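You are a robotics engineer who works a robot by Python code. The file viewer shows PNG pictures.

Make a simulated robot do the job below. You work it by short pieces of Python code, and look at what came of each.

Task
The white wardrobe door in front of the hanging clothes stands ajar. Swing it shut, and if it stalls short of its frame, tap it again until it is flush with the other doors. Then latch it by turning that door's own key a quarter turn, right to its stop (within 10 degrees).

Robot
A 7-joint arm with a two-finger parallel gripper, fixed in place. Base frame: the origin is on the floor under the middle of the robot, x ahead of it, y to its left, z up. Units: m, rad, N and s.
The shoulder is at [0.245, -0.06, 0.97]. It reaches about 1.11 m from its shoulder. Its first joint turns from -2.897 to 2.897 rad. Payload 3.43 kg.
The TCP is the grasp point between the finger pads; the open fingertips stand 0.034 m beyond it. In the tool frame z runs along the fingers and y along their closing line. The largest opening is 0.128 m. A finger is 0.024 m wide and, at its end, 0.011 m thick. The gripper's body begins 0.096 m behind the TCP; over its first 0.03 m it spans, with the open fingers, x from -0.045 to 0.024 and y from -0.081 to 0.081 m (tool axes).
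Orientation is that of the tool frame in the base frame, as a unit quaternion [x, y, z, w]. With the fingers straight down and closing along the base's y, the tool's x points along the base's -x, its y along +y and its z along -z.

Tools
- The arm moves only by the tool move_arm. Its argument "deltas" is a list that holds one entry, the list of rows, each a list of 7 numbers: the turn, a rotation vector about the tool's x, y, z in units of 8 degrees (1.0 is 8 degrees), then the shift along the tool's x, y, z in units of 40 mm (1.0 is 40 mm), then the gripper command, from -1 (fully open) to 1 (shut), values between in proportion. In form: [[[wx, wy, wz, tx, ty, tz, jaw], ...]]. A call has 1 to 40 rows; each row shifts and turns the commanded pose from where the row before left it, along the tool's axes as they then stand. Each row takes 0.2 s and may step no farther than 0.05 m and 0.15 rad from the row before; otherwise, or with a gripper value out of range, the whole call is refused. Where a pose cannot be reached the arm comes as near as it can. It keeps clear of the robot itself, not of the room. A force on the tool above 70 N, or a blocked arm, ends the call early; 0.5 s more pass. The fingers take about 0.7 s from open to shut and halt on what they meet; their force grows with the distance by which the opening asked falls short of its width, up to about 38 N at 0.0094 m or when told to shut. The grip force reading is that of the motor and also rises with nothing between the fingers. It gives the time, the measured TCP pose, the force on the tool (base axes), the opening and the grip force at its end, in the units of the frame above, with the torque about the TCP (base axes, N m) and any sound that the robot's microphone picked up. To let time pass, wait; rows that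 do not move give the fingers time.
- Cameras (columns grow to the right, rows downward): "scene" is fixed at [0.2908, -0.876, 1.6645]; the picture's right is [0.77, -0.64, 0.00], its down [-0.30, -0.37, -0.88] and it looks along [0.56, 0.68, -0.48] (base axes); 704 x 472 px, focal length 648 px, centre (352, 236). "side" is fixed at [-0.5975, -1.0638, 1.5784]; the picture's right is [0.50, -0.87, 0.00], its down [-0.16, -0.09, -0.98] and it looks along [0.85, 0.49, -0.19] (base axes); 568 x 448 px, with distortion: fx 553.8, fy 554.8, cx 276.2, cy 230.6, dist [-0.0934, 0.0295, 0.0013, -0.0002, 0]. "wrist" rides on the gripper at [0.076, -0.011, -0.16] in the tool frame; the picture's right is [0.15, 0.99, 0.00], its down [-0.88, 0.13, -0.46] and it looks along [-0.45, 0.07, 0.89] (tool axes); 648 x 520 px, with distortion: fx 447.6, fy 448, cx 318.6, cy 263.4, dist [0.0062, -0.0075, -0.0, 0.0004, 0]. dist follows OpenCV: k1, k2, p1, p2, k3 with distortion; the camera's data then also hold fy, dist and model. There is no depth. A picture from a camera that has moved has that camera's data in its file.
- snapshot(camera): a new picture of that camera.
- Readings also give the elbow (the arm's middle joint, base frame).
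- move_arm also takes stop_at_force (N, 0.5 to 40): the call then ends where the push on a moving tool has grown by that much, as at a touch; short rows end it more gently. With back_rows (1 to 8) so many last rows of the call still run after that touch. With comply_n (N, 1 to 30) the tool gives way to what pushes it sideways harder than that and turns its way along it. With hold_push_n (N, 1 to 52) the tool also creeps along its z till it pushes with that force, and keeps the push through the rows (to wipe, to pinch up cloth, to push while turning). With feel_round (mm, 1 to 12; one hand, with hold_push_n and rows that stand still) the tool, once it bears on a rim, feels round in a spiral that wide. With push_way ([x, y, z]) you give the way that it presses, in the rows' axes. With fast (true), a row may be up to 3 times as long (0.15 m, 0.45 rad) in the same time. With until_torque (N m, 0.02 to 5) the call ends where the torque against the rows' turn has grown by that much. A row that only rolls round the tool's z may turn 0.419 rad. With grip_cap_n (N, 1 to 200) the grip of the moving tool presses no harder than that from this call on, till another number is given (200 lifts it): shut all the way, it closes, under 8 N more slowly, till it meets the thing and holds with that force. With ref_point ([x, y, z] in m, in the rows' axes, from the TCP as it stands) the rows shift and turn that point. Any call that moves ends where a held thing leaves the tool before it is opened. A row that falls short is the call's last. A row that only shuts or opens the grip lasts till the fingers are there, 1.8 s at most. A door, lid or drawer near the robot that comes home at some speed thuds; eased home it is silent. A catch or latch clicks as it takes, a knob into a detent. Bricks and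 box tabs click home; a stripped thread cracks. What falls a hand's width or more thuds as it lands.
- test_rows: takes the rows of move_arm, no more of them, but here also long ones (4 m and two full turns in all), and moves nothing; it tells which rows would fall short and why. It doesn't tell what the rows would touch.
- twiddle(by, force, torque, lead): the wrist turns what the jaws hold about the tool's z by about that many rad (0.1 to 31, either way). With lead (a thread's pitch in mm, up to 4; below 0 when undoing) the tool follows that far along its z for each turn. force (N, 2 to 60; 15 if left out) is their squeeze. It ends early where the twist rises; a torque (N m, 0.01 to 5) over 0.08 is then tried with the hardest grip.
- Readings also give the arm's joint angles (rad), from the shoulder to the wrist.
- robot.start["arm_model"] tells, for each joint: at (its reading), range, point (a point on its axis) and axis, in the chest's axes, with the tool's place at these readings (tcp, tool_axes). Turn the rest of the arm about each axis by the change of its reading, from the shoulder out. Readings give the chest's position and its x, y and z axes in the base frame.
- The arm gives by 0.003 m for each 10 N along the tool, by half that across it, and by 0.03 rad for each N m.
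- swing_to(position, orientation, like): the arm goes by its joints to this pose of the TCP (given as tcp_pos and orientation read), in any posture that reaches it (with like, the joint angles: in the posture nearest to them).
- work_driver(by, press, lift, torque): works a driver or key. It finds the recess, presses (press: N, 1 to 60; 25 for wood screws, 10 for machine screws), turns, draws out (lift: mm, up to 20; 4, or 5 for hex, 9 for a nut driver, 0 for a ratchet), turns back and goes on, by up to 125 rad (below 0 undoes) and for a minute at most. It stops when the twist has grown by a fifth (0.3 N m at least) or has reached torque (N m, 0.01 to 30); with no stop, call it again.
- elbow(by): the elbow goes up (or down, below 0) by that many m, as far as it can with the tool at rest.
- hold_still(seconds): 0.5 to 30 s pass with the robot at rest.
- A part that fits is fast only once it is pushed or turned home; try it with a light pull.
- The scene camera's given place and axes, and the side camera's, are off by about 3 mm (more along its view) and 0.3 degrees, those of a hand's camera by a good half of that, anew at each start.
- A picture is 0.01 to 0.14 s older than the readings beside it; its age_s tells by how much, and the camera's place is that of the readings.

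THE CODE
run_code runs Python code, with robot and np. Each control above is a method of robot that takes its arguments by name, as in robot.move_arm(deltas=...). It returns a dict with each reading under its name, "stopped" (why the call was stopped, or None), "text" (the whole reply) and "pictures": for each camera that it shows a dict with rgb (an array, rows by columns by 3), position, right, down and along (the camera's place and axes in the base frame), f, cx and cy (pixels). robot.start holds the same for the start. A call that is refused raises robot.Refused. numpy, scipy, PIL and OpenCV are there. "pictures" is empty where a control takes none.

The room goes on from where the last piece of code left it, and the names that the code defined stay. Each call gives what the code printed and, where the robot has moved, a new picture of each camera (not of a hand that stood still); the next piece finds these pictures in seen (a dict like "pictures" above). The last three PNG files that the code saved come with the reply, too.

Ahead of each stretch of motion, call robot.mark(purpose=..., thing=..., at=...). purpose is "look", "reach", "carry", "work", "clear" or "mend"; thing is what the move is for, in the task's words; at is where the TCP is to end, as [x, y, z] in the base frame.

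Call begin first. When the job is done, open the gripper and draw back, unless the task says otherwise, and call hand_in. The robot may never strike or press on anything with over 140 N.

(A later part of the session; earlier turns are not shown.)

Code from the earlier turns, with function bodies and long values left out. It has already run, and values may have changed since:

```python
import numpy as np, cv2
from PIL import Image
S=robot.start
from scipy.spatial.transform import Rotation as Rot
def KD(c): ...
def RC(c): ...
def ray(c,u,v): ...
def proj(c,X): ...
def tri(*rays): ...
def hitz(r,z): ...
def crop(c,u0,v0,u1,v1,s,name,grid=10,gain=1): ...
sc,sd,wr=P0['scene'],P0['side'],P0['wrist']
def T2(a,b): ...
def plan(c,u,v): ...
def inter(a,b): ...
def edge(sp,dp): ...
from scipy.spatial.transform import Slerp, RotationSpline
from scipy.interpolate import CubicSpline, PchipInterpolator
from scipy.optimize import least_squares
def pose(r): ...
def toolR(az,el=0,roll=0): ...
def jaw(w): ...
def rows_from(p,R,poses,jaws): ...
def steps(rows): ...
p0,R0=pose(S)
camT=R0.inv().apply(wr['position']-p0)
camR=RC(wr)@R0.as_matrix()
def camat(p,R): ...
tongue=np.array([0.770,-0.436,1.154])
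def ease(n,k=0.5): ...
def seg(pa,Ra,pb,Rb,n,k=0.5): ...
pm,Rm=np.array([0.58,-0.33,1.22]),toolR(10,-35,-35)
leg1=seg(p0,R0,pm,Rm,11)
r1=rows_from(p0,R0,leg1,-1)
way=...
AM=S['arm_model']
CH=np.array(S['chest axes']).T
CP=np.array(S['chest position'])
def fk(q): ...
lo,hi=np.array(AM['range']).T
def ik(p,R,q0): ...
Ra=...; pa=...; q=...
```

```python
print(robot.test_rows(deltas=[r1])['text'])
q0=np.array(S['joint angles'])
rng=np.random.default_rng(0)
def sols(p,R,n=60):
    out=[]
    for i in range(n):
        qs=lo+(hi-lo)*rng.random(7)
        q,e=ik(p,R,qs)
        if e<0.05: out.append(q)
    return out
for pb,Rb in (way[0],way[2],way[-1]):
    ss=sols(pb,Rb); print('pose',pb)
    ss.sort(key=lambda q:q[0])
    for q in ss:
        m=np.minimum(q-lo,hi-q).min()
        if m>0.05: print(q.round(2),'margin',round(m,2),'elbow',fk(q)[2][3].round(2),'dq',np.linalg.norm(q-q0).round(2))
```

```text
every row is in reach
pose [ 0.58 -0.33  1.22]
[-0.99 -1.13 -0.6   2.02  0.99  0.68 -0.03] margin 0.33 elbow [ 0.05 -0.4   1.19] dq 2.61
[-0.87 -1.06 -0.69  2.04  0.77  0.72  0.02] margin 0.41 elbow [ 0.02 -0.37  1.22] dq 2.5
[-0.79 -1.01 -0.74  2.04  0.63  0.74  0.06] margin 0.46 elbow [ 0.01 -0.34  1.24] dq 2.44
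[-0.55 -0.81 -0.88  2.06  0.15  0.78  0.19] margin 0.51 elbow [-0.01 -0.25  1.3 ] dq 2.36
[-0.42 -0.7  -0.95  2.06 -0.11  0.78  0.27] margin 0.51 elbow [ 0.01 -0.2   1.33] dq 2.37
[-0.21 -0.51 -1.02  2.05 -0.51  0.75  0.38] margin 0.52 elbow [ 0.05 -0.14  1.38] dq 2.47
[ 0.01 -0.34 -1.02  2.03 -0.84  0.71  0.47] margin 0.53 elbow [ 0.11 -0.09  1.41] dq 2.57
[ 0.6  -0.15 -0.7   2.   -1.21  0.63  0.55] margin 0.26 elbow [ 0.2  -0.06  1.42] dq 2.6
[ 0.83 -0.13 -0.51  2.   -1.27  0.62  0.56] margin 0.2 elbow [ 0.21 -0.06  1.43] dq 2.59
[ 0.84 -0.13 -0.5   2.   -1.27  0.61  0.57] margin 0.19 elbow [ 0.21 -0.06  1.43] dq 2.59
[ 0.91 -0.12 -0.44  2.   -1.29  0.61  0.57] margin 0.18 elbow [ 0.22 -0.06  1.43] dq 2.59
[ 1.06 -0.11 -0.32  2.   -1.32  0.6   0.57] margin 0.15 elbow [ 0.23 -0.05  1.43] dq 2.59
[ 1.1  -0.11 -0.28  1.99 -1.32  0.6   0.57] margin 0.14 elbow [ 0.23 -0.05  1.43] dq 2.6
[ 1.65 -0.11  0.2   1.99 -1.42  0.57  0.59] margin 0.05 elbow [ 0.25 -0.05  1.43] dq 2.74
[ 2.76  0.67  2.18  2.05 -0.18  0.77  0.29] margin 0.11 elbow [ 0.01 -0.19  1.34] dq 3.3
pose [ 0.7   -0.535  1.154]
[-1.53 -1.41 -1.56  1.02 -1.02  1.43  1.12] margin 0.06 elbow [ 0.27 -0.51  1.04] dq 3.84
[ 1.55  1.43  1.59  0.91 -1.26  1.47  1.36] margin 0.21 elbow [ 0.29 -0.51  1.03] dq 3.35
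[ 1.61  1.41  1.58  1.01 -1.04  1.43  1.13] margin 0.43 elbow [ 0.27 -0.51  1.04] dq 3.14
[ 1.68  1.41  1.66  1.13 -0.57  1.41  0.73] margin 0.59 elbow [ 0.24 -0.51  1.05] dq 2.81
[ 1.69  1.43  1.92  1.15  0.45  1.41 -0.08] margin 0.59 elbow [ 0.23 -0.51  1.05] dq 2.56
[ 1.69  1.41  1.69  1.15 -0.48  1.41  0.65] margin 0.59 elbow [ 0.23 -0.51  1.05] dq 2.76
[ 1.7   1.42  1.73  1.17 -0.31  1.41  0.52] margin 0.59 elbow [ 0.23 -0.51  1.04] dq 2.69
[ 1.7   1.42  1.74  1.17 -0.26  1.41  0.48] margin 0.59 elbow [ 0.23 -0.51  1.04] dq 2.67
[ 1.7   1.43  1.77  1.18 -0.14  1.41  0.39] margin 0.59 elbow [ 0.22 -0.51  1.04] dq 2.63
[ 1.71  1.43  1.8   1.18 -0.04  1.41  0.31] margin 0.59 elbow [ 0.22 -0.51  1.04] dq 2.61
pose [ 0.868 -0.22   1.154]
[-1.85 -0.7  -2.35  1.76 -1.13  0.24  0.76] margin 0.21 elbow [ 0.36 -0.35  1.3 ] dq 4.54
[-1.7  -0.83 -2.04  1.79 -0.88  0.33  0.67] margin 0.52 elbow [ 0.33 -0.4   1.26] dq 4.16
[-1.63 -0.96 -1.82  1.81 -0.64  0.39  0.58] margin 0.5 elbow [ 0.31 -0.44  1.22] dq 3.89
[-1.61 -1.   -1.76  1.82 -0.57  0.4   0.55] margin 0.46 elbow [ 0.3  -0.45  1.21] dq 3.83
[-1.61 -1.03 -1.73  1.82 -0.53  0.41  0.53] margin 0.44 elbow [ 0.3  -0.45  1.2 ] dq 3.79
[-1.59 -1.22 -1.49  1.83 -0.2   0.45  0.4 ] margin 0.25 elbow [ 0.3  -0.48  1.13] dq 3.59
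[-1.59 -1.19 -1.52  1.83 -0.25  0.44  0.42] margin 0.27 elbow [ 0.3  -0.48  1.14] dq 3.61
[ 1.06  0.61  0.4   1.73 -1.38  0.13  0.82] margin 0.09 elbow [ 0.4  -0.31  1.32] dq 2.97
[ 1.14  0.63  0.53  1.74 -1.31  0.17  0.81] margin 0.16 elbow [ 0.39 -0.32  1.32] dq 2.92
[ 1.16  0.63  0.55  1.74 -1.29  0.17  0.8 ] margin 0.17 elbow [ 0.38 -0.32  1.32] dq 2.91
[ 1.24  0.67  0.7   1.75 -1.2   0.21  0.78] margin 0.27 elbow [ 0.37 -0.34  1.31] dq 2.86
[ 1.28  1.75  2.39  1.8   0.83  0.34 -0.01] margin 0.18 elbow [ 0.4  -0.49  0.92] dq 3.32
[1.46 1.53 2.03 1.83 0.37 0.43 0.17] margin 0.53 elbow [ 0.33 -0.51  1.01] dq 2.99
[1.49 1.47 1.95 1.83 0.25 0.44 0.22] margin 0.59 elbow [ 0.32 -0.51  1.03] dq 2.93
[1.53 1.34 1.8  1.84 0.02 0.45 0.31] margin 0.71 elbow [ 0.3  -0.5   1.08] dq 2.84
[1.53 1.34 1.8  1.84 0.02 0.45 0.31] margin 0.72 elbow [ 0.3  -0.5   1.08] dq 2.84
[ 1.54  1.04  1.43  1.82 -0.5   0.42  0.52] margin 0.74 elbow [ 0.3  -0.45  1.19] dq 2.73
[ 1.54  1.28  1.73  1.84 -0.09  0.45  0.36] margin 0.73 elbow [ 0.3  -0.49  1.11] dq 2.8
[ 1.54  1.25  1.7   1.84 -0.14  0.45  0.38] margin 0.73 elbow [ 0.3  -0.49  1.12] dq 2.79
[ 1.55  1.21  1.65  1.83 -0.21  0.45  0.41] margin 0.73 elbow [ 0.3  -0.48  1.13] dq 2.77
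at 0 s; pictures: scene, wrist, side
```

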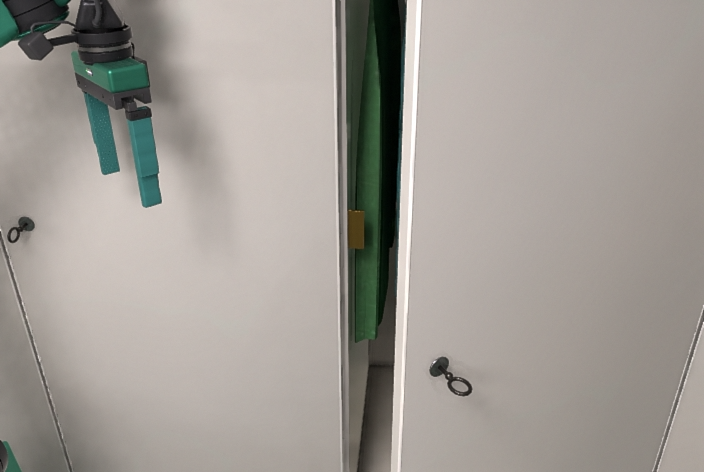

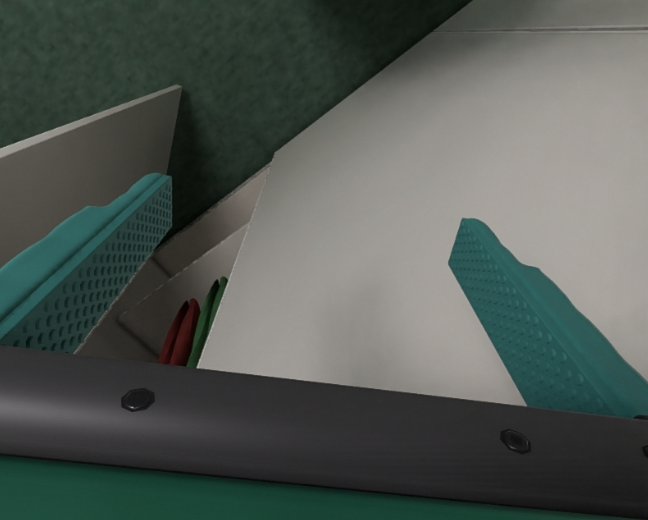

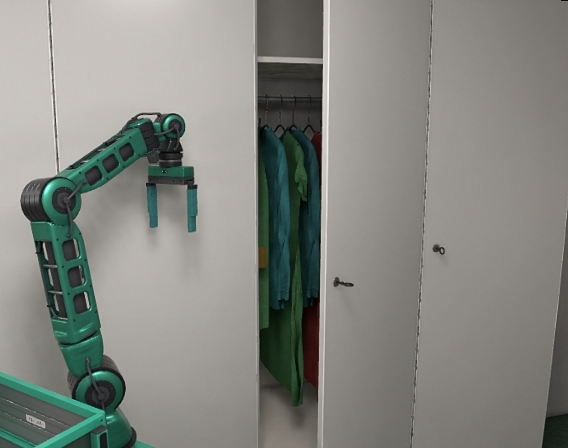

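```python
def poly(pa,Ra,way,ns):
    out=[]
    for (pb,Rb),n in zip(way,ns):
        out+=seg(pa,Ra,pb,Rb,n,0); pa,Ra=pb,Rb
    return out
for ro in (95,-95):
    full=poly(p0,R0,way+[(way[-1][0],toolR(45,0,ro))],[10,6,4,2,5,5,1,5])
    rr=rows_from(p0,R0,full,-1); print(len(rr),[x.max() for x in steps(rr)])
    print(robot.test_rows(deltas=[rr])['text'])
def ik2(p,R,q0,wl=0.0):
    # small damped steps, with a light pull away from the joint limits
    q=q0.copy()
    for it in range(30):
        a,b,_=fk(q); e=np.r_[p-a,(R*b.inv()).as_rotvec()]
        J=np.zeros((6,7))
        for i in range(7):
            d=np.zeros(7);d[i]=1e-5;a2,b2,_=fk(q+d);J[:,i]=np.r_[a2-a,(b2*b.inv()).as_rotvec()]/1e-5
        Ji=J.T@np.linalg.inv(J@J.T+1e-5*np.eye(6))
        g=-wl*((q-(lo+hi)/2)/((hi-lo)/2))**5
        q=np.clip(q+0.5*Ji@e+(np.eye(7)-Ji@J)@g,lo,hi)
    return q,np.linalg.norm(e)
q=q0.copy()
for i,(p,R) in enumerate(full[:33]):
    q,e=ik2(p,R,q,0.01)
    print(i+1,p.round(2),q.round(2),round(e,4),fk(q)[2][3].round(2))
```

```text
38 [np.float64(0.033), np.float64(0.332)]
would fall short: row 14, 15, 16, 17, 18, 19 (row 14: the arm would meet the robot's body; short by 0.022 m and 0.087 rad; another posture of the arm reaches the last pose)
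38 [np.float64(0.033), np.float64(0.332)]
would fall short: row 14, 15, 16, 17, 18, 19 (row 14: the arm would meet the robot's body; short by 0.022 m and 0.087 rad; another posture of the arm reaches the last pose)
1 [ 0.58 -0.08  1.32] [ 0.42 -0.21  0.34  1.5   0.6   1.8  -0.59] 0.0 [ 0.2  -0.02  1.42]
2 [ 0.58 -0.11  1.31] [ 0.12 -0.2   0.09  1.52  1.    1.71 -0.87] 0.0 [ 0.2  -0.05  1.42]
3 [ 0.58 -0.13  1.3 ] [-0.69 -0.26 -0.51  1.52  1.42  1.53 -1.03] 0.0 [ 0.19 -0.13  1.42]
4 [ 0.58 -0.16  1.29] [-0.98 -0.47 -0.6   1.62  1.34  1.32 -0.72] 0.0 [ 0.17 -0.22  1.39]
5 [ 0.58 -0.19  1.28] [-1.02 -0.61 -0.59  1.71  1.24  1.2  -0.5 ] 0.0 [ 0.14 -0.27  1.36]
6 [ 0.58 -0.22  1.26] [-1.02 -0.73 -0.58  1.79  1.16  1.09 -0.35] 0.0 [ 0.12 -0.31  1.33]
7 [ 0.58 -0.25  1.25] [-1.01 -0.84 -0.58  1.86  1.09  0.99 -0.24] 0.0 [ 0.1  -0.34  1.3 ]
8 [ 0.58 -0.27  1.24] [-0.99 -0.94 -0.59  1.92  1.02  0.9  -0.15] 0.0 [ 0.07 -0.36  1.27]
9 [ 0.58 -0.3   1.23] [-0.97 -1.02 -0.61  1.98  0.96  0.8  -0.07] 0.0 [ 0.05 -0.38  1.24]
10 [ 0.58 -0.33  1.22] [-0.94 -1.1  -0.64  2.03  0.9   0.7  -0.01] 0.0 [ 0.03 -0.39  1.21]
11 [ 0.58 -0.36  1.21] [-0.96 -1.17 -0.72  1.99  0.84  0.73 -0.04] 0.0 [ 0.03 -0.41  1.18]
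12 [ 0.59 -0.38  1.2 ] [-0.98 -1.23 -0.8   1.94  0.77  0.76 -0.06] 0.0 [ 0.04 -0.42  1.15]
13 [ 0.6  -0.4   1.19] [-1.   -1.28 -0.87  1.89  0.71  0.81 -0.08] 0.0 [ 0.04 -0.44  1.12]
14 [ 0.6  -0.43  1.18] [-1.03 -1.33 -0.94  1.82  0.64  0.87 -0.09] 0.0 [ 0.05 -0.45  1.1 ]
15 [ 0.6  -0.45  1.17] [-1.06 -1.38 -1.01  1.75  0.57  0.93 -0.09] 0.0 [ 0.06 -0.46  1.08]
16 [ 0.61 -0.48  1.16] [-1.1  -1.43 -1.06  1.68  0.51  1.   -0.08] 0.0 [ 0.07 -0.47  1.06]
17 [ 0.63 -0.49  1.16] [-1.17 -1.42 -1.12  1.57  0.47  1.09 -0.07] 0.0 [ 0.11 -0.49  1.05]
18 [ 0.66 -0.51  1.16] [-1.26 -1.43 -1.16  1.44  0.44  1.19 -0.06] 0.0 [ 0.14 -0.5   1.05]
19 [ 0.68 -0.52  1.16] [-1.35 -1.43 -1.2   1.31  0.42  1.3  -0.05] 0.0 [ 0.19 -0.51  1.05]
20 [ 0.7  -0.54  1.15] [-1.45 -1.43 -1.23  1.16  0.41  1.41 -0.05] 0.0 [ 0.23 -0.51  1.05]
21 [ 0.72 -0.52  1.15] [-1.47 -1.45 -1.22  1.2   0.41  1.35 -0.04] 0.0 [ 0.24 -0.51  1.04]
22 [ 0.74 -0.5   1.15] [-1.5  -1.45 -1.2   1.24  0.41  1.29 -0.02] 0.0 [ 0.25 -0.51  1.04]
23 [ 0.75 -0.46  1.15] [-1.49 -1.47 -1.18  1.35  0.38  1.18  0.02] 0.0109 [ 0.25 -0.51  1.03]
24 [ 0.77 -0.43  1.15] [-1.48 -1.47 -1.19  1.45  0.3   1.08  0.09] 0.0171 [ 0.24 -0.51  1.03]
25 [ 0.78 -0.4   1.15] [-1.47 -1.47 -1.22  1.54  0.22  0.99  0.16] 0.0067 [ 0.24 -0.51  1.03]
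26 [ 0.79 -0.37  1.15] [-1.47 -1.46 -1.24  1.62  0.16  0.9   0.21] 0.0 [ 0.24 -0.51  1.03]
27 [ 0.8  -0.34  1.15] [-1.48 -1.43 -1.27  1.69  0.1   0.8   0.25] 0.0 [ 0.24 -0.51  1.04]
28 [ 0.82 -0.31  1.15] [-1.5  -1.4  -1.31  1.73  0.04  0.72  0.28] 0.0 [ 0.25 -0.51  1.06]
29 [ 0.84 -0.28  1.15] [-1.53 -1.36 -1.35  1.76 -0.01  0.64  0.31] 0.0 [ 0.27 -0.5   1.07]
30 [ 0.85 -0.26  1.15] [-1.57 -1.32 -1.39  1.79 -0.06  0.56  0.34] 0.0 [ 0.28 -0.5   1.09]
31 [ 0.87 -0.23  1.15] [-1.61 -1.28 -1.42  1.81 -0.1   0.49  0.36] 0.0 [ 0.3  -0.49  1.1 ]
32 [ 0.89 -0.2   1.15] [-1.65 -1.25 -1.46  1.82 -0.13  0.41  0.38] 0.0 [ 0.32 -0.48  1.12]
33 [ 0.87 -0.22  1.15] [-1.6  -1.23 -1.47  1.83 -0.18  0.45  0.39] 0.0 [ 0.3  -0.49  1.12]
at 0 s; pictures: scene, wrist, side
```

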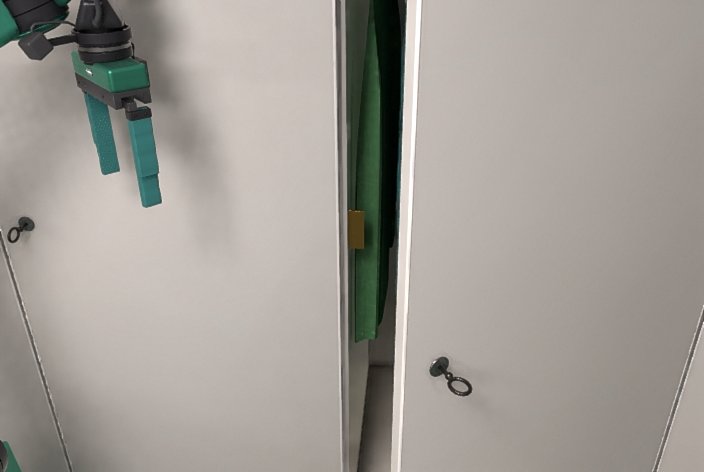

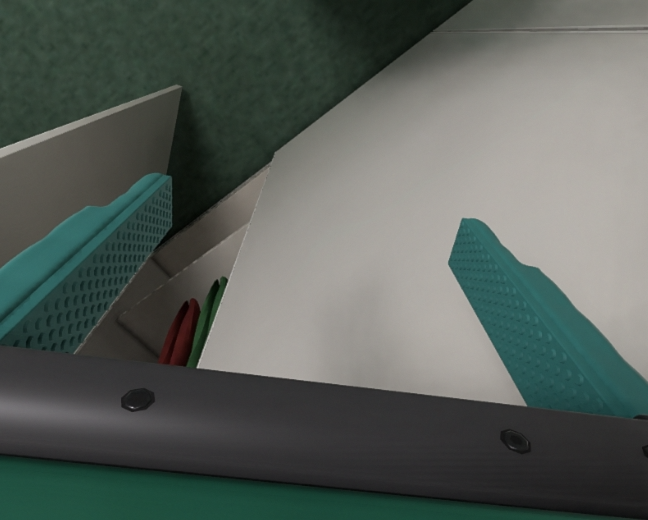

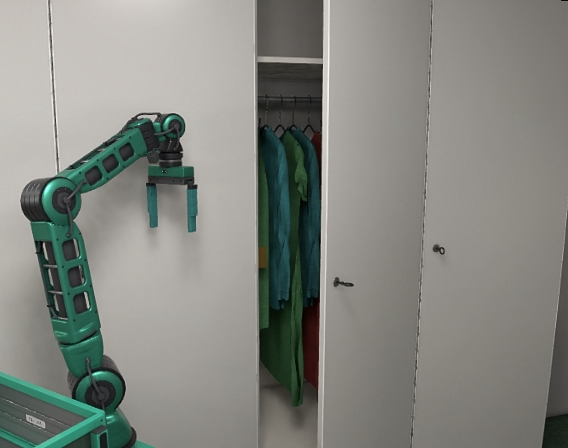

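```python
def ikq3(p,R,q3,qs):
    def f(q):
        a,b,_=fk(q); return np.r_[(a-p)*100,(R.inv()*b).as_rotvec()*30,(q[2]-q3)*3]
    r=least_squares(f,np.clip(qs,lo+1e-3,hi-1e-3),bounds=(lo,hi)); return r.x,np.linalg.norm(r.fun[:6])
def azelro(R):
    M=R.as_matrix(); z=M[:,2]; az=np.degrees(np.arctan2(z[1],z[0])); el=np.degrees(np.arcsin(z[2]))
    return np.round([az,el,np.degrees((toolR(az,el).inv()*R).as_rotvec()[2])],1)
for az in (35,45,52):
  for q3 in (1.0,1.3,1.6):
    tip=np.array([0.735,-0.50,1.154]); R=toolR(az); p=tip-R.apply([0,0,0.034])
    q,e=ikq3(p,R,q3,np.array([1.6,1.3,1.6,1.3,-0.3,1.1,0.5])); print(az,q3,q.round(2),round(e,3),fk(q)[2][3].round(2))
R=toolR(45); p=tip-R.apply([0,0,0.034])
qe,e=ikq3(p,R,1.4,np.array([1.6,1.3,1.6,1.3,-0.3,1.1,0.5]))
for s in np.linspace(0,1,11):
    q=q0+s*(qe-q0); a,b,pts=fk(q); c=camat(a,b); d=c['position']-tongue
    print(round(s,1),a.round(3),azelro(b),'tip',(a+b.apply([0,0,.034])).round(2),proj(c,tongue).round(),np.degrees(np.arcsin(d@[.18,.98,0]/np.linalg.norm(d))).round())
```

```text
35 1.0 [ 1.75  1.01  1.    1.38 -1.21  0.73  0.95] 0.0 [ 0.21 -0.46  1.19]
35 1.3 [ 1.85  1.14  1.3   1.45 -0.84  0.86  0.76] 0.0 [ 0.17 -0.47  1.15]
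35 1.6 [ 1.89  1.29  1.6   1.5  -0.35  0.95  0.48] 0.0 [ 0.14 -0.49  1.1 ]
45 1.0 [ 1.6   1.17  1.05  1.04 -1.47  0.94  1.28] 0.051 [ 0.27 -0.49  1.13]
45 1.3 [ 1.69  1.24  1.3   1.17 -1.11  1.1   1.05] 0.0 [ 0.23 -0.5   1.11]
45 1.6 [ 1.77  1.35  1.6   1.3  -0.48  1.2   0.6 ] 0.0 [ 0.2  -0.5   1.07]
52 1.0 [ 1.52  1.36  1.41  0.88 -1.47  1.3   1.48] 0.772 [ 0.31 -0.5   1.06]
52 1.3 [ 1.54  1.39  1.5   0.93 -1.29  1.38  1.34] 0.249 [ 0.3  -0.51  1.05]
52 1.6 [ 1.64  1.4   1.6   1.1  -0.76  1.38  0.87] 0.0 [ 0.25 -0.51  1.05]
0.0 [ 0.559 -0.049  1.339] [ 11.2 -89.2 -78.8] tip [ 0.56 -0.05  1.31] [-128.  311.] 32.0
0.1 [ 0.626 -0.09   1.301] [158.8 -87.7  70.8] tip [ 0.62 -0.09  1.27] [-143.  304.] 35.0
0.2 [ 0.682 -0.133  1.258] [132.2 -84.8  46. ] tip [ 0.68 -0.13  1.22] [-184.  298.] 37.0
0.3 [ 0.728 -0.176  1.213] [108.4 -80.6  24.4] tip [ 0.73 -0.17  1.18] [-251.  304.] 37.0
0.4 [ 0.762 -0.216  1.172] [ 92.1 -74.1  10.9] tip [ 0.76 -0.21  1.14] [-331.  337.] 37.0
0.5 [ 0.787 -0.255  1.139] [ 80.8 -65.4   3.3] tip [ 0.79 -0.24  1.11] [-369.  416.] 34.0
0.6 [ 0.802 -0.296  1.118] [ 72.2 -54.9  -0.6] tip [ 0.81 -0.28  1.09] [-226.  516.] 23.0
0.7 [ 0.805 -0.341  1.111] [ 64.8 -42.8  -2.3] tip [ 0.82 -0.32  1.09] [122. 492.] -2.0
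0.8 [ 0.794 -0.393  1.117] [ 58.1 -29.4  -2.4] tip [ 0.81 -0.37  1.1 ] [342. 359.] -29.0
0.9 [ 0.765 -0.455  1.134] [ 51.5 -15.   -1.5] tip [ 0.79 -0.43  1.12] [377. 235.] -40.0
1.0 [ 0.711 -0.524  1.154] [45. -0. -0.] tip [ 0.73 -0.5   1.15] [323. 146.] -43.0
at 0 s; pictures: none, as the robot has not moved
```

```python
def overlay(c,pts,u0,v0,u1,v1,s,gain=1):
    im=crop(c,u0,v0,u1,v1,s,None,10 if s>5 else 20,gain)
    for u,v in np.atleast_2d(proj(c,np.array(pts))):
        cv2.circle(im,(int((u-u0+.5)*s),int((v-v0+.5)*s)),2,(255,255,0),-1)
    return im
def tips(p,R,w):
    return [p+R.apply([x,sy*(w/2+t),0.034]) for sy in (-1,1) for x in (-.012,.012) for t in (0,.011)]
tp=tips(p0,R0,.128)
Image.fromarray(np.hstack([overlay(sc,tp,90,150,180,220,8),overlay(sd,tp,130,180,220,250,8)])).save('a.png')
Image.fromarray(overlay(wr,tp,100,140,540,320,3)).save('b.png')
# half-way pose search
def handpts(a,b):
    return np.array([a+b.apply(v) for v in ([0,.075,.034],[0,-.075,.034],[0,.081,-.1],[0,-.081,-.1],[.1,0,-.16],[0,0,-.25])])
E=np.array([0.719,-0.445]);Hh=np.array([1.30,-0.555])
def clr(a,b):
    P=handpts(a,b)[:,:2]; t=np.clip((P-E)@(Hh-E)/((Hh-E)@(Hh-E)),0,1)
    d1=np.linalg.norm(P-(E+t[:,None]*(Hh-E)),axis=1); d2=(0.73-P.sum(1))/1.414
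    return d1.min(),d2.min()
res=[]
for pmx in ([0.58,-0.33,1.22],[0.60,-0.36,1.22],[0.58,-0.38,1.22],[0.60,-0.36,1.26],[0.58,-0.40,1.26]):
  for az,el,ro in ((0,-45,-45),(10,-35,-35),(0,-30,-20),(10,-45,-20),(0,-45,-20),(20,-40,-30),(-10,-45,-20)):
    for q3 in (0.8,1.2,1.5):
        R=toolR(az,el,ro); q,e=ikq3(np.array(pmx),R,q3,np.array([1.8,.5,q3,1.9,-0.7,.7,0.5]))
        if e>0.02 or q[1]<0.15: continue
        c=camat(np.array(pmx),R); d=c['position']-tongue
        path=[fk(q0+s*(q-q0)) for s in np.linspace(0,1,11)]
        cl=np.min([clr(a+[0.015,0,0],b) for a,b,_ in path],axis=0)
        L=sum(np.linalg.norm(path[i+1][0]-path[i][0]) for i in range(10))
        print(pmx,az,el,ro,q.round(2),'m',np.minimum(q-lo,hi-q).min().round(2),proj(c,tongue).round(),np.degrees(np.arcsin(d@[.18,.98,0]/np.linalg.norm(d))).round(),cl.round(2),round(L,2))
```

```text
[0.6, -0.36, 1.22] 20 -40 -30 [ 2.58  0.23  1.5   1.81 -1.09  0.84  0.61] m 0.29 [253. 313.] 3.0 [0.08 0.09] 0.44
[0.58, -0.38, 1.22] 20 -40 -30 [ 2.41  0.19  1.2   1.76 -1.26  0.83  0.65] m 0.2 [280. 301.] -1.0 [0.08 0.09] 0.45
[0.58, -0.38, 1.22] 20 -40 -30 [ 2.56  0.31  1.5   1.79 -1.03  0.91  0.57] m 0.3 [280. 301.] -1.0 [0.09 0.09] 0.47
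[0.6, -0.36, 1.26] 20 -40 -30 [ 2.37  0.15  1.2   1.66 -1.36  0.82  0.82] m 0.11 [227. 277.] 3.0 [0.07 0.09] 0.42
[0.6, -0.36, 1.26] 20 -40 -30 [ 2.54  0.25  1.5   1.69 -1.16  0.9   0.75] m 0.31 [227. 277.] 3.0 [0.08 0.09] 0.44
[0.58, -0.4, 1.26] 10 -35 -35 [ 2.72  0.19  1.5   1.75 -1.18  0.74  0.65] m 0.14 [278. 213.] -0.0 [0.07 0.09] 0.48
[0.58, -0.4, 1.26] 10 -45 -20 [ 2.64  0.19  1.5   1.66 -1.13  0.93  0.98] m 0.22 [333. 241.] 2.0 [0.09 0.09] 0.46
[0.58, -0.4, 1.26] 20 -40 -30 [ 2.05  0.2   0.8   1.56 -1.47  0.84  0.86] m 0.0 [271. 253.] -3.0 [0.06 0.09] 0.45
[0.58, -0.4, 1.26] 20 -40 -30 [ 2.32  0.28  1.2   1.6  -1.27  0.93  0.79] m 0.19 [271. 253.] -3.0 [0.07 0.09] 0.47
[0.58, -0.4, 1.26] 20 -40 -30 [ 2.45  0.39  1.5   1.64 -0.99  1.02  0.67] m 0.41 [271. 253.] -3.0 [0.07 0.08] 0.49
at 0 s; pictures: a.png, b.png
```

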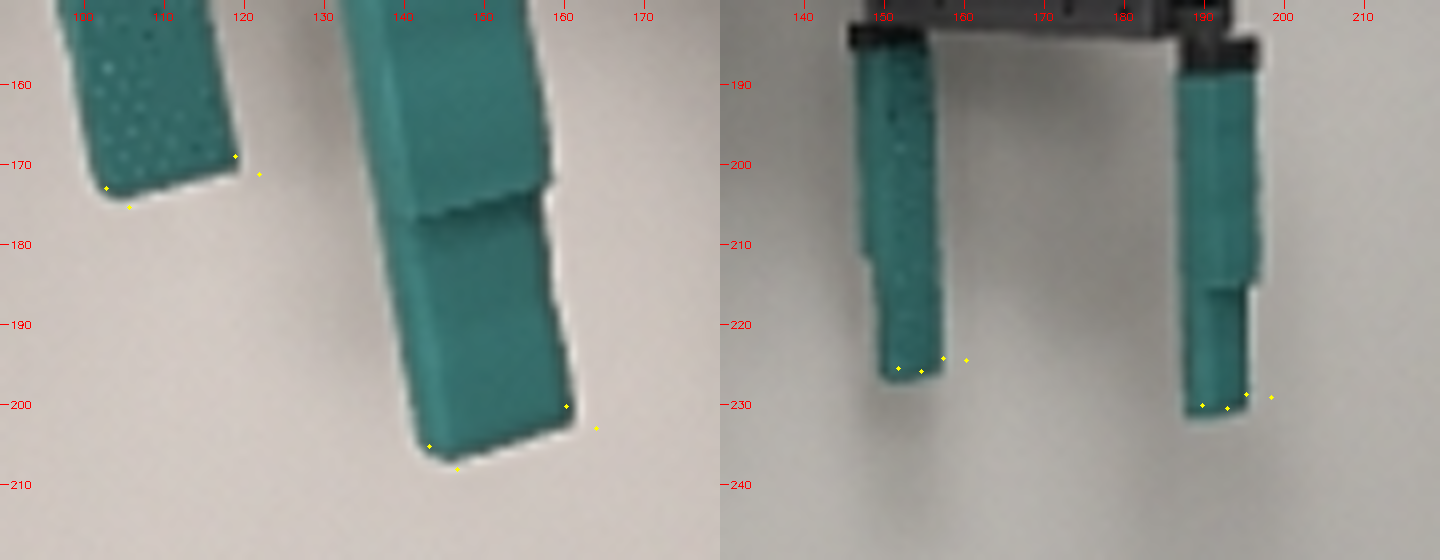

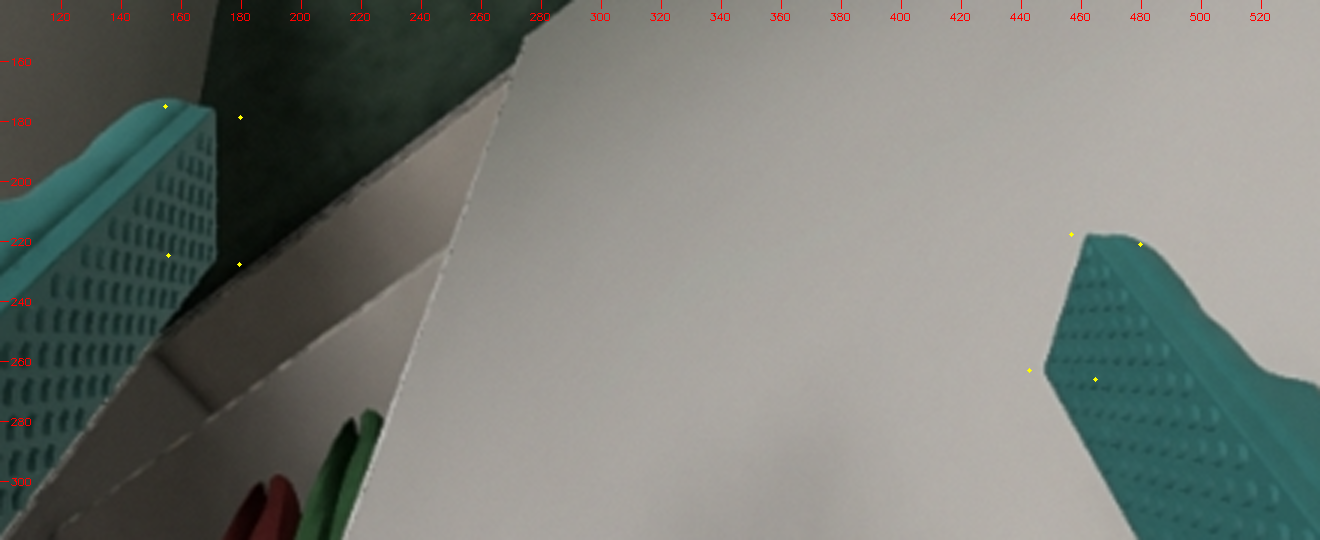

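```python
print('basket corner',[hitz(ray(sd,103,412),z).round(2) for z in (0.95,1.0,1.05,1.1)])
HIN=np.array([1.300,-0.560])
def doorpt(ang,r,off,z=1.154):
    # ang: opening angle (deg); r along the door from the hinge; off: out of the outer face
    a=np.radians(135+ang); d=np.array([np.cos(a),np.sin(a)]); n=np.array([-d[1],d[0]])
    return np.r_[HIN+r*d+off*n,z]
print(doorpt(35,.545,0),doorpt(0,.545,0),doorpt(35,.545,.04))
def at_tip(tip,R): return (np.array(tip)-R.apply([0,0,0.034]),R)
def spline(keys,n,k=0.0):
    P=np.array([a for a,_ in keys]); Rs=Rot.concatenate([b for _,b in keys])
    d=[max(np.linalg.norm(P[i+1]-P[i])/0.045,(Rs[i].inv()*Rs[i+1]).magnitude()/0.135) for i in range(len(P)-1)]
    t=np.r_[0,np.cumsum(d)]; t/=t[-1]
    cs=CubicSpline(t,P,bc_type='natural'); rs=RotationSpline(t,Rs)
    return [(cs(s),rs(s)) for s in ease(n,k)]
cands={}
for nm,(pmid,omid,pc,oc,azc) in dict(
  A=([0.60,-0.32,1.23],(5,-40,-35),[0.64,-0.47,1.18],(20,-15,-12),32),
  B=([0.60,-0.32,1.23],(0,-45,-35),[0.64,-0.47,1.19],(15,-25,-15),28),
  C=([0.61,-0.32,1.24],(-5,-45,-30),[0.645,-0.47,1.20],(15,-25,-12),35),
  D=([0.61,-0.32,1.24],(10,-50,-30),[0.645,-0.47,1.20],(25,-30,-12),40),
  E=([0.61,-0.32,1.24],(10,-40,-35),[0.645,-0.47,1.18],(30,-15,-10),45),
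  ).items():
    keys=[(p0,R0),(np.array(pmid),toolR(*omid)),(np.array(pc),toolR(*oc)),at_tip(doorpt(35,.555,.04),toolR(azc))]
    pa=poly(p0,R0,keys[1:],[10,5,4])
    pa+=[at_tip(doorpt(a,.545,0),toolR(azc+(45-azc)*(35-a)/35)) for a in np.linspace(35,0,11)]
    last=pa[-1][0]-toolR(45).apply([0,0,.027]); pa+=[(last,toolR(45))]
    pa+=[(last,toolR(45,0,r)) for r in (20,40,60,80,100)]
    rr=rows_from(p0,R0,pa,-1); cands[nm]=pa
    c=camat(*keys[1]); d=c['position']-tongue
    print(nm,len(rr),proj(c,tongue).round(),np.degrees(np.arcsin(d@[.18,.98,0]/np.linalg.norm(d))).round(),robot.test_rows(deltas=[rr])['text'])
```

```text
basket corner [array([ 0.18, -0.16,  0.95]), array([ 0.12, -0.23,  1.  ]), array([ 0.06, -0.3 ,  1.05]), array([-0.  , -0.38,  1.1 ])]
[ 0.76327977 -0.46536174  1.154     ] [ 0.9146268 -0.1746268  1.154    ] [ 0.75633385 -0.50475405  1.154     ]
A 36 [252. 298.] 14.0 would fall short: row 15, 16, 17, 18, 19, 20, 21, 22, 23, 24 (row 15: the arm would meet the robot's body; short by 0.031 m and 0.105 rad; another posture of the arm reaches the last pose)
B 36 [282. 301.] 16.0 every row is in reach
C 36 [299. 283.] 20.0 every row is in reach
D 36 [260. 325.] 14.0 every row is in reach
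E 36 [221. 298.] 13.0 every row is in reach
at 0 s; pictures: scene, wrist, side
```

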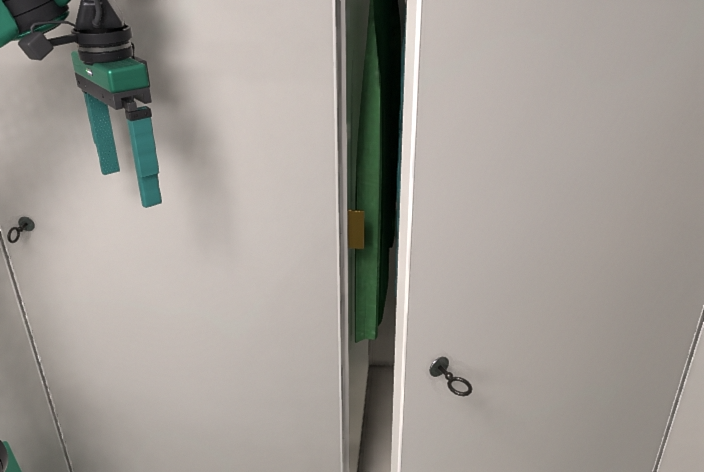

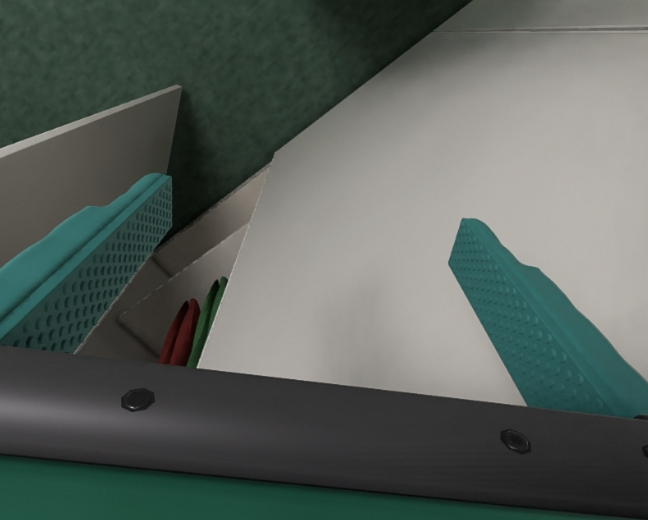

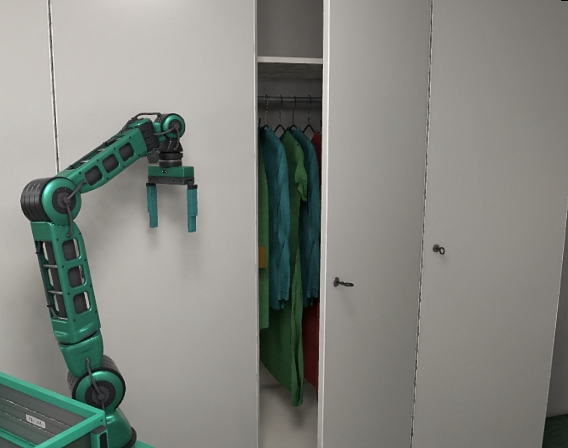

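```python
def handpts(a,b,w):
    v=[[x,sy*(w/2+t),z] for x in (-.012,.012) for sy in (-1,1) for t in (0,.015) for z in np.linspace(-.096,.034,7)]
    v+=[[x,y,z] for x in (-.045,.03) for y in (-.085,0,.085) for z in (-.096,-.14)]
    v+=[[.1,y,z] for y in (-.035,.015) for z in (-.15,-.19)]
    return a+b.apply(np.array(v))
def segd(P,A,B):
    t=np.clip((P-A)@(B-A)/((B-A)@(B-A)),0,1); return np.linalg.norm(P-(A+t[:,None]*(B-A)),axis=1)
def clr(a,b,w):
    P=handpts(a,b,w)
    return (segd(P[:,:2],E,Hh+[0,.005]).min()-.01).round(3),((0.73-P[:,:2].sum(1))/1.414).min().round(3),(segd(P,np.array([.764,-.468,1.154]),np.array([.756,-.51,1.154])).min()-.014).round(3)
pm,Rm=np.array([0.595,-0.33,1.235]),toolR(3,-45,-33)
k1=[(p0,R0),(np.array([0.584,-0.16,1.295]),toolR(-14,-71,-72)),(pm,Rm)]
leg1=spline(k1,12,0.5)
k2=[(pm,Rm),(np.array([0.625,-0.475,1.19]),toolR(20,-24,-14)),(np.array([0.675,-0.53,1.163]),toolR(33,-7,-3)),at_tip(doorpt(35,.55,.035),toolR(40))]
leg2=spline(k2,12,0.3)
push=[at_tip(doorpt(a,.545,0),toolR(40+5*(35-a)/35)) for a in np.linspace(35,0,10)]
last=push[-1][0]-toolR(45).apply([0,0,.027])
allp=leg1+leg2+push+[(last,toolR(45))]+[(last,toolR(45,0,r)) for r in (20,40,60,80,100)]
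rr=rows_from(p0,R0,allp,-1); print(steps(rr)); print(robot.test_rows(deltas=[rr])['text'])
q=q0.copy()
for i,(p,R) in enumerate(allp[:26]):
    q,e=ik2(p,R,q,0.01)
    print(i+1,p.round(3),azelro(R),q.round(2),fk(q)[2][3].round(2),np.array(clr(p,R,.128 if i<12 else .09)))
c=camat(pm,Rm); d=c['position']-tongue;print(proj(c,tongue).round(),np.degrees(np.arcsin(d@[.18,.98,0]/np.linalg.norm(d))).round())
```

```text
(array([0.01 , 0.014, 0.017, 0.02 , 0.024, 0.029, 0.033, 0.035, 0.035,
       0.032, 0.027, 0.021, 0.024, 0.028, 0.03 , 0.03 , 0.029, 0.027,
       0.023, 0.019, 0.018, 0.02 , 0.023, 0.021, 0.035, 0.037, 0.037,
       0.037, 0.037, 0.037, 0.037, 0.037, 0.037, 0.037, 0.027, 0.   ,
       0.   , 0.   , 0.   , 0.   ]), array([0.067, 0.091, 0.11 , 0.123, 0.127, 0.126, 0.126, 0.127, 0.123,
       0.11 , 0.091, 0.067, 0.066, 0.077, 0.086, 0.092, 0.097, 0.099,
       0.1  , 0.097, 0.093, 0.086, 0.077, 0.067, 0.   , 0.01 , 0.01 ,
       0.01 , 0.01 , 0.01 , 0.01 , 0.01 , 0.01 , 0.01 , 0.   , 0.349,
       0.349, 0.349, 0.349, 0.349]))
would fall short: row 19 (row 19: the arm would meet the robot's body; short by 0.023 m and 0.105 rad; another posture of the arm reaches the last pose)
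1 [ 0.58  -0.06   1.329] [  0.2 -87.9 -86.5] [ 0.58 -0.21  0.49  1.46  0.38  1.85 -0.4 ] [ 0.21 -0.01  1.42] [0.304 0.058 0.384]
2 [ 0.581 -0.073  1.325] [ -6.8 -85.4 -89. ] [ 0.55 -0.23  0.45  1.49  0.45  1.79 -0.41] [ 0.2  -0.01  1.42] [0.294 0.068 0.373]
3 [ 0.581 -0.089  1.319] [-12.2 -82.3 -88.8] [ 0.5  -0.25  0.4   1.53  0.55  1.73 -0.41] [ 0.19 -0.01  1.42] [0.284 0.08  0.361]
4 [ 0.582 -0.109  1.313] [-15.6 -78.8 -86.1] [ 0.4  -0.26  0.31  1.57  0.67  1.64 -0.41] [ 0.18 -0.02  1.42] [0.274 0.095 0.347]
5 [ 0.583 -0.132  1.305] [-16.4 -75.1 -80.6] [ 0.18 -0.27  0.14  1.61  0.8   1.54 -0.39] [ 0.16 -0.04  1.42] [0.264 0.115 0.331]
6 [ 0.584 -0.159  1.295] [-14.2 -71.2 -72.4] [-0.12 -0.31 -0.11  1.67  0.82  1.41 -0.27] [ 0.14 -0.08  1.42] [0.251 0.131 0.311]
7 [ 0.586 -0.189  1.285] [ -9.3 -66.8 -62.5] [-0.32 -0.39 -0.31  1.74  0.74  1.3  -0.11] [ 0.12 -0.11  1.41] [0.23  0.15  0.287]
8 [ 0.588 -0.222  1.273] [ -4.3 -61.9 -53. ] [-0.46 -0.47 -0.46  1.8   0.67  1.19  0.02] [ 0.1  -0.15  1.39] [0.208 0.172 0.262]
9 [ 0.59  -0.255  1.262] [ -0.5 -56.7 -45.4] [-0.55 -0.56 -0.58  1.86  0.61  1.08  0.1 ] [ 0.08 -0.19  1.37] [0.186 0.193 0.237]
10 [ 0.592 -0.285  1.251] [  1.8 -51.9 -39.6] [-0.6  -0.63 -0.67  1.9   0.56  0.99  0.16] [ 0.06 -0.22  1.36] [0.166 0.213 0.216]
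11 [ 0.594 -0.311  1.242] [  2.8 -47.9 -35.6] [-0.64 -0.69 -0.73  1.92  0.53  0.92  0.19] [ 0.05 -0.24  1.34] [0.149 0.23  0.198]
12 [ 0.595 -0.33   1.235] [  3. -45. -33.] [-0.66 -0.73 -0.78  1.94  0.51  0.86  0.21] [ 0.04 -0.26  1.33] [0.138 0.244 0.186]
13 [ 0.599 -0.353  1.228] [  6.3 -42.3 -29.5] [-0.71 -0.78 -0.86  1.93  0.47  0.85  0.2 ] [ 0.04 -0.28  1.31] [0.118 0.273 0.167]
14 [ 0.604 -0.379  1.22 ] [  9.5 -38.9 -25.9] [-0.76 -0.83 -0.95  1.91  0.43  0.83  0.19] [ 0.03 -0.3   1.29] [0.095 0.289 0.149]
15 [ 0.609 -0.407  1.212] [ 12.6 -35.  -22.3] [-0.81 -0.9  -1.03  1.87  0.39  0.82  0.17] [ 0.04 -0.33  1.27] [0.071 0.307 0.133]
16 [ 0.615 -0.435  1.203] [ 15.6 -30.7 -18.9] [-0.87 -0.97 -1.11  1.83  0.34  0.83  0.15] [ 0.04 -0.36  1.24] [0.049 0.325 0.118]
17 [ 0.622 -0.463  1.194] [ 18.6 -26.2 -15.6] [-0.92 -1.04 -1.18  1.78  0.3   0.84  0.14] [ 0.04 -0.39  1.22] [0.035 0.343 0.103]
18 [ 0.629 -0.487  1.186] [ 21.6 -21.7 -12.3] [-0.98 -1.11 -1.23  1.72  0.26  0.87  0.14] [ 0.05 -0.41  1.19] [0.036 0.358 0.092]
19 [ 0.637 -0.507  1.178] [ 24.7 -17.2  -9.2] [-1.03 -1.17 -1.27  1.66  0.21  0.91  0.14] [ 0.06 -0.44  1.16] [0.041 0.371 0.083]
20 [ 0.648 -0.521  1.172] [ 27.8 -13.   -6.5] [-1.09 -1.23 -1.3   1.6   0.17  0.95  0.16] [ 0.08 -0.46  1.13] [0.044 0.377 0.072]
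21 [ 0.664 -0.529  1.166] [31.1 -9.1 -4.1] [-1.15 -1.29 -1.32  1.54  0.12  0.99  0.19] [ 0.1  -0.47  1.11] [0.045 0.375 0.06 ]
22 [ 0.684 -0.53   1.161] [34.3 -5.6 -2.3] [-1.22 -1.33 -1.34  1.49  0.08  1.03  0.22] [ 0.13 -0.49  1.09] [0.041 0.366 0.045]
23 [ 0.706 -0.526  1.157] [37.4 -2.6 -1. ] [-1.28 -1.37 -1.35  1.44  0.04  1.06  0.24] [ 0.16 -0.5   1.07] [0.036 0.351 0.033]
24 [ 0.726 -0.521  1.154] [40. -0.  0.] [-1.34 -1.41 -1.35  1.4   0.    1.08  0.27] [ 0.18 -0.5   1.05] [0.03  0.336 0.031]
25 [ 0.737 -0.487  1.154] [40. -0.  0.] [-1.33 -1.39 -1.37  1.5  -0.03  0.99  0.3 ] [ 0.18 -0.5   1.06] [-0.006  0.305  0.031]
26 [ 0.745 -0.451  1.154] [40.6 -0.   0. ] [-1.32 -1.38 -1.38  1.59 -0.08  0.91  0.33] [ 0.17 -0.5   1.07] [-0.01   0.274  0.034]
[285. 297.] 14.0
at 0 s; pictures: scene, wrist, side
```

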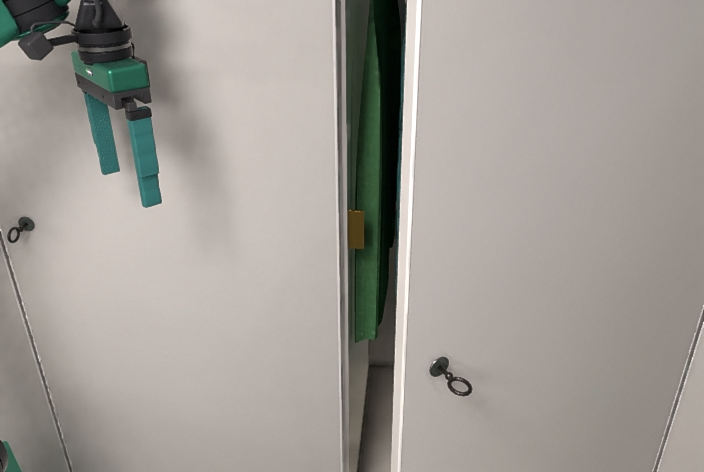

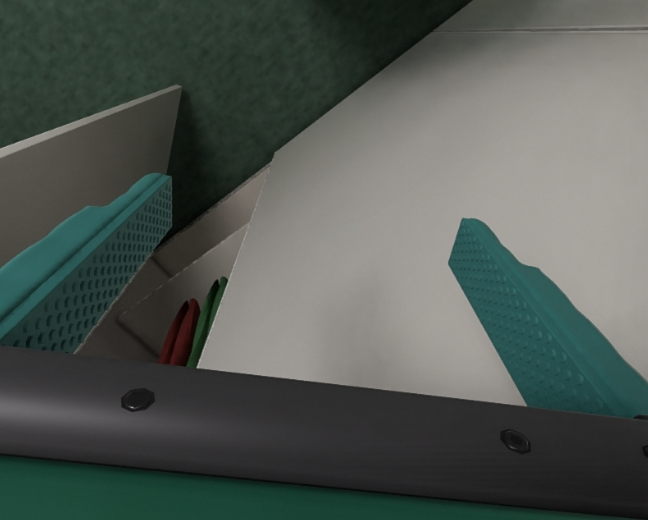

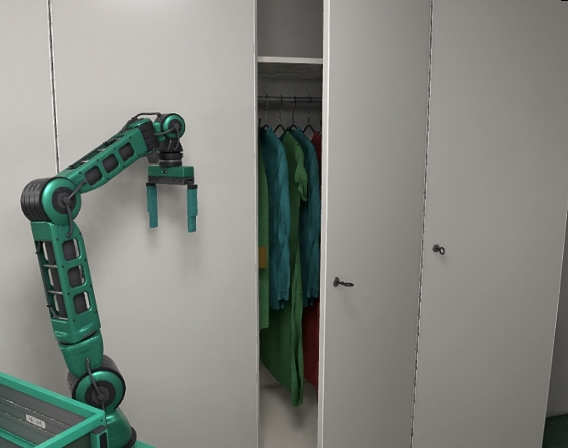

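```python
def mk(dx=0,dz=0):
    o=np.array([dx,0,dz])
    k2=[(pm,Rm),(np.array([0.622,-0.475,1.215])+o,toolR(22,-31,-14)),(np.array([0.675,-0.535,1.183])+o,toolR(36,-15,-3)),at_tip(doorpt(35,.55,.035),toolR(45,0))]
    leg2=spline(k2,12,0.3)
    push=[at_tip(doorpt(a,.545,0),toolR(45)) for a in np.linspace(35,0,10)]
    last=push[-1][0]-toolR(45).apply([0,0,.027])
    return leg1+leg2+push+[(last,toolR(45))],last
for dx,dz,sg in ((0,0,1),(0,0,-1),(-.015,0,1),(0,-.015,1),(.01,.01,1)):
    a,last=mk(dx,dz); a=a+[(last,toolR(45,0,sg*r)) for r in (20,40,60,80,100)]
    print(dx,dz,sg,robot.test_rows(deltas=[rows_from(p0,R0,a,-1)])['text'])
a,_=mk()
for p,R in a[12:25]: print(p.round(3),azelro(R),np.array(clr(p,R,.09)))
```

```text
0 0 1 every row is in reach
0 0 -1 every row is in reach
-0.015 0 1 every row is in reach
0 -0.015 1 every row is in reach
0.01 0.01 1 every row is in reach
[ 0.598 -0.356  1.233] [  6.7 -43.1 -29.3] [0.117 0.276 0.168]
[ 0.601 -0.385  1.23 ] [ 10.5 -40.7 -25.4] [0.092 0.295 0.152]
[ 0.606 -0.416  1.226] [ 14.3 -37.8 -21.5] [0.067 0.315 0.137]
[ 0.613 -0.448  1.221] [ 18.2 -34.5 -17.6] [0.044 0.334 0.122]
[ 0.623 -0.477  1.214] [ 22.3 -30.7 -13.7] [0.032 0.35  0.104]
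[ 0.636 -0.502  1.206] [ 26.6 -26.5  -9.9] [0.035 0.362 0.087]
[ 0.651 -0.521  1.197] [ 30.7 -21.9  -6.5] [0.036 0.368 0.071]
[ 0.668 -0.533  1.187] [ 34.5 -17.1  -3.9] [0.04  0.369 0.057]
[ 0.685 -0.536  1.178] [ 37.8 -12.3  -2.1] [0.042 0.364 0.042]
[ 0.701 -0.534  1.169] [40.6 -7.7 -1.1] [0.04  0.356 0.032]
[ 0.715 -0.529  1.161] [43.  -3.6 -0.4] [0.035 0.346 0.028]
[ 0.728 -0.523  1.154] [45. -0.  0.] [0.03  0.337 0.031]
[ 0.739 -0.489  1.154] [45. -0.  0.] [-0.005  0.306  0.031]
at 0 s; pictures: scene, wrist, side
```

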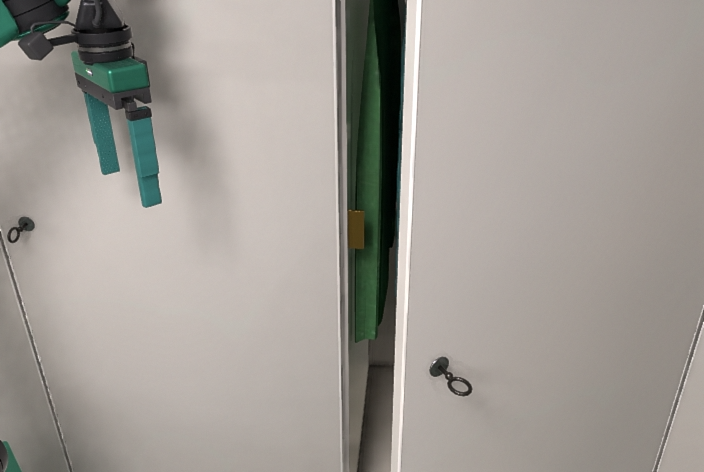

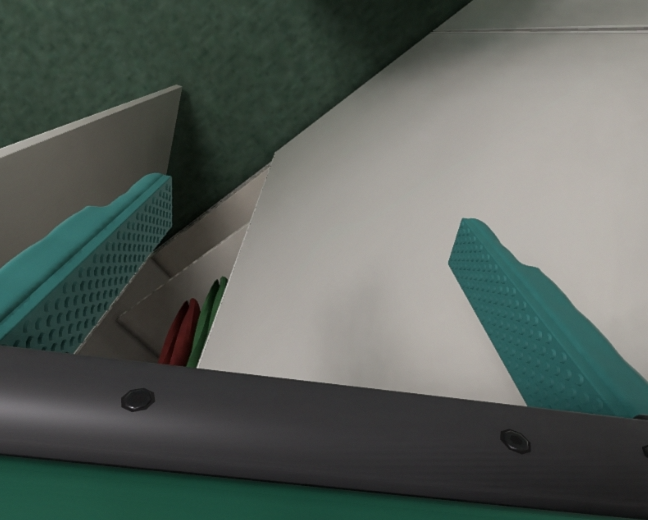

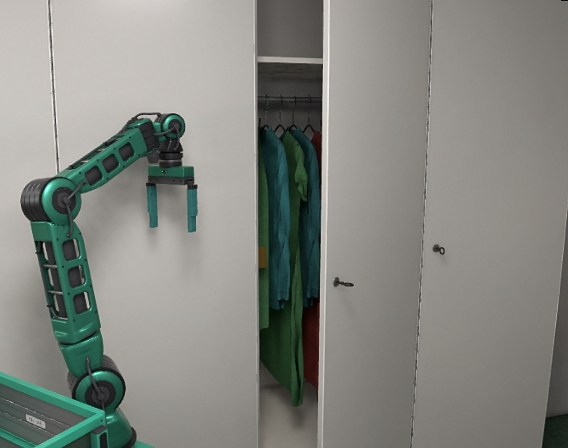

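```python
LOG=[]
def go(poses,jaws,frm=None,**kw):
    global cur,cmd
    p,R=frm if frm is not None else pose(cur)
    rows=rows_from(p,R,poses,jaws)
    cur=robot.move_arm(deltas=[rows],**kw); LOG.append(cur); cmd=poses[-1]
    print(cur['text']); a,b=pose(cur)
    print('az el roll',azelro(b),'err',(a-poses[-1][0]).round(4),(poses[-1][1].inv()*b).as_rotvec().round(4))
    return cur
cur=S
robot.mark(purpose='reach',thing='white wardrobe door',at=[0.728,-0.523,1.154])
go(leg1,-1)
```

```text
clock: 3.8
tcp_pos: [0.5919, -0.3288, 1.2358]
orientation: [0.417, 0.825, 0.189, 0.332]
wrist_force: [-1.2, 0.3, -0.4]
wrist_torque: [0.02, 0.03, 0.02]
width: 0.128
gripper_force: 0.1
joint angles: [-0.534, -0.723, -0.752, 1.955, 0.387, 0.902, 0.251]
elbow: [0.0215, -0.2246, 1.3309]
joints allow a turn about the tool's z of: [2.967, -3.665]
chest position: [0.2577, 0.0009, 0.9659]
chest axes: [[0.9999, -0.0001, -0.0136], [0.0001, 1.0, 0.0], [0.0136, 0.0, 0.9999]]
az el roll [  2.8 -45.1 -33.5] err [-0.0031  0.0012  0.0008] [ 0.0024 -0.0008 -0.0073]
at 4 s; pictures: scene, wrist, side
```

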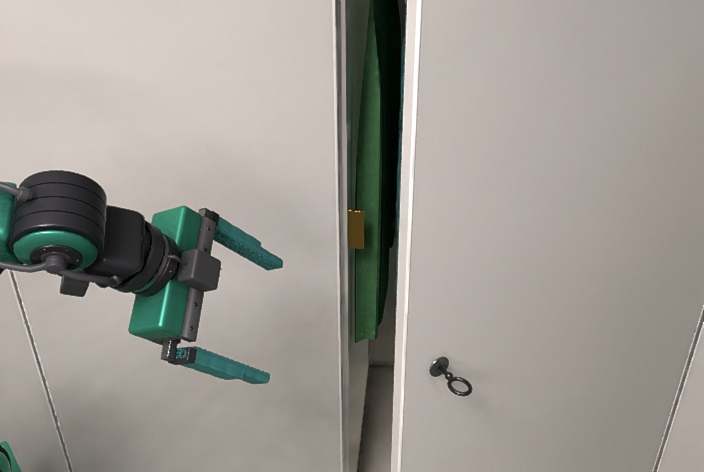

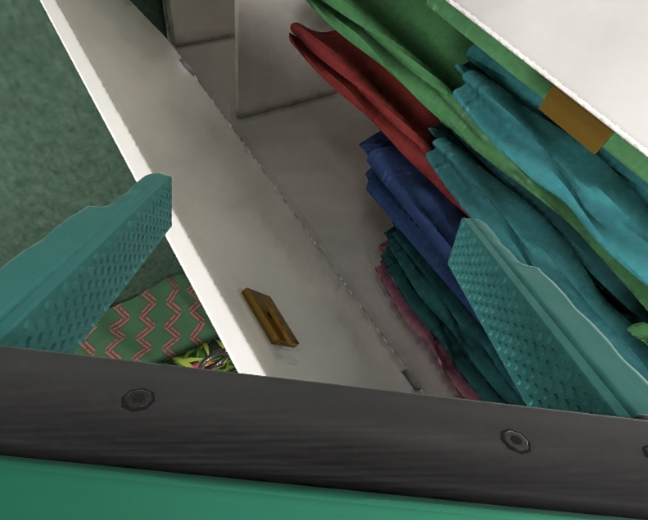

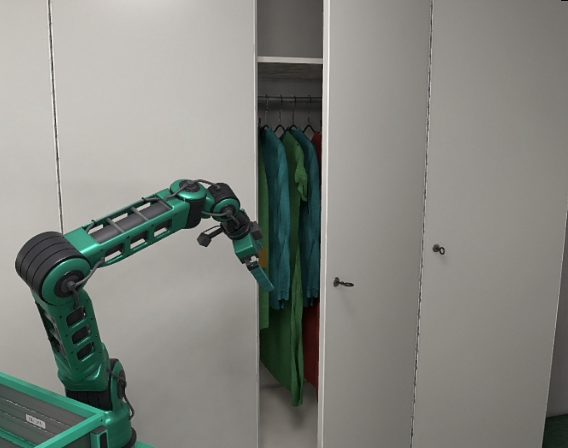

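```python
P1=seen; w1=P1['wrist']
Image.fromarray(crop(w1,220,270,320,370,10,None,10,1.5)).save('a.png')
pts=[[0.764+.004,-0.468+.022,z] for z in (1.104,1.154,1.204)]+[[.719,-.4547,z] for z in (1.0,1.1,1.2)]+[[.72,-.4365,z] for z in (1.0,1.1,1.2)]+[[.9232,-.1441,1.1893],[.9245,-.1433,1.1174]]+[[1.3,-.54,z] for z in (0.1,.5,.8,1.0)]
Image.fromarray(overlay(w1,pts,0,0,648,420,2,1.2)).save('b.png')
for uv in ((150,320),(205,355)): print([hitz(ray(w1,*uv),z).round(2) for z in (0,.3,.6)])
```

```text
[array([ 2.18, -1.9 ,  0.  ]), array([ 1.79, -1.53,  0.3 ]), array([ 1.39, -1.16,  0.6 ])]
[array([ 2.96, -2.29,  0.  ]), array([ 2.38, -1.83,  0.3 ]), array([ 1.81, -1.37,  0.6 ])]
at 4 s; pictures: a.png, b.png
```

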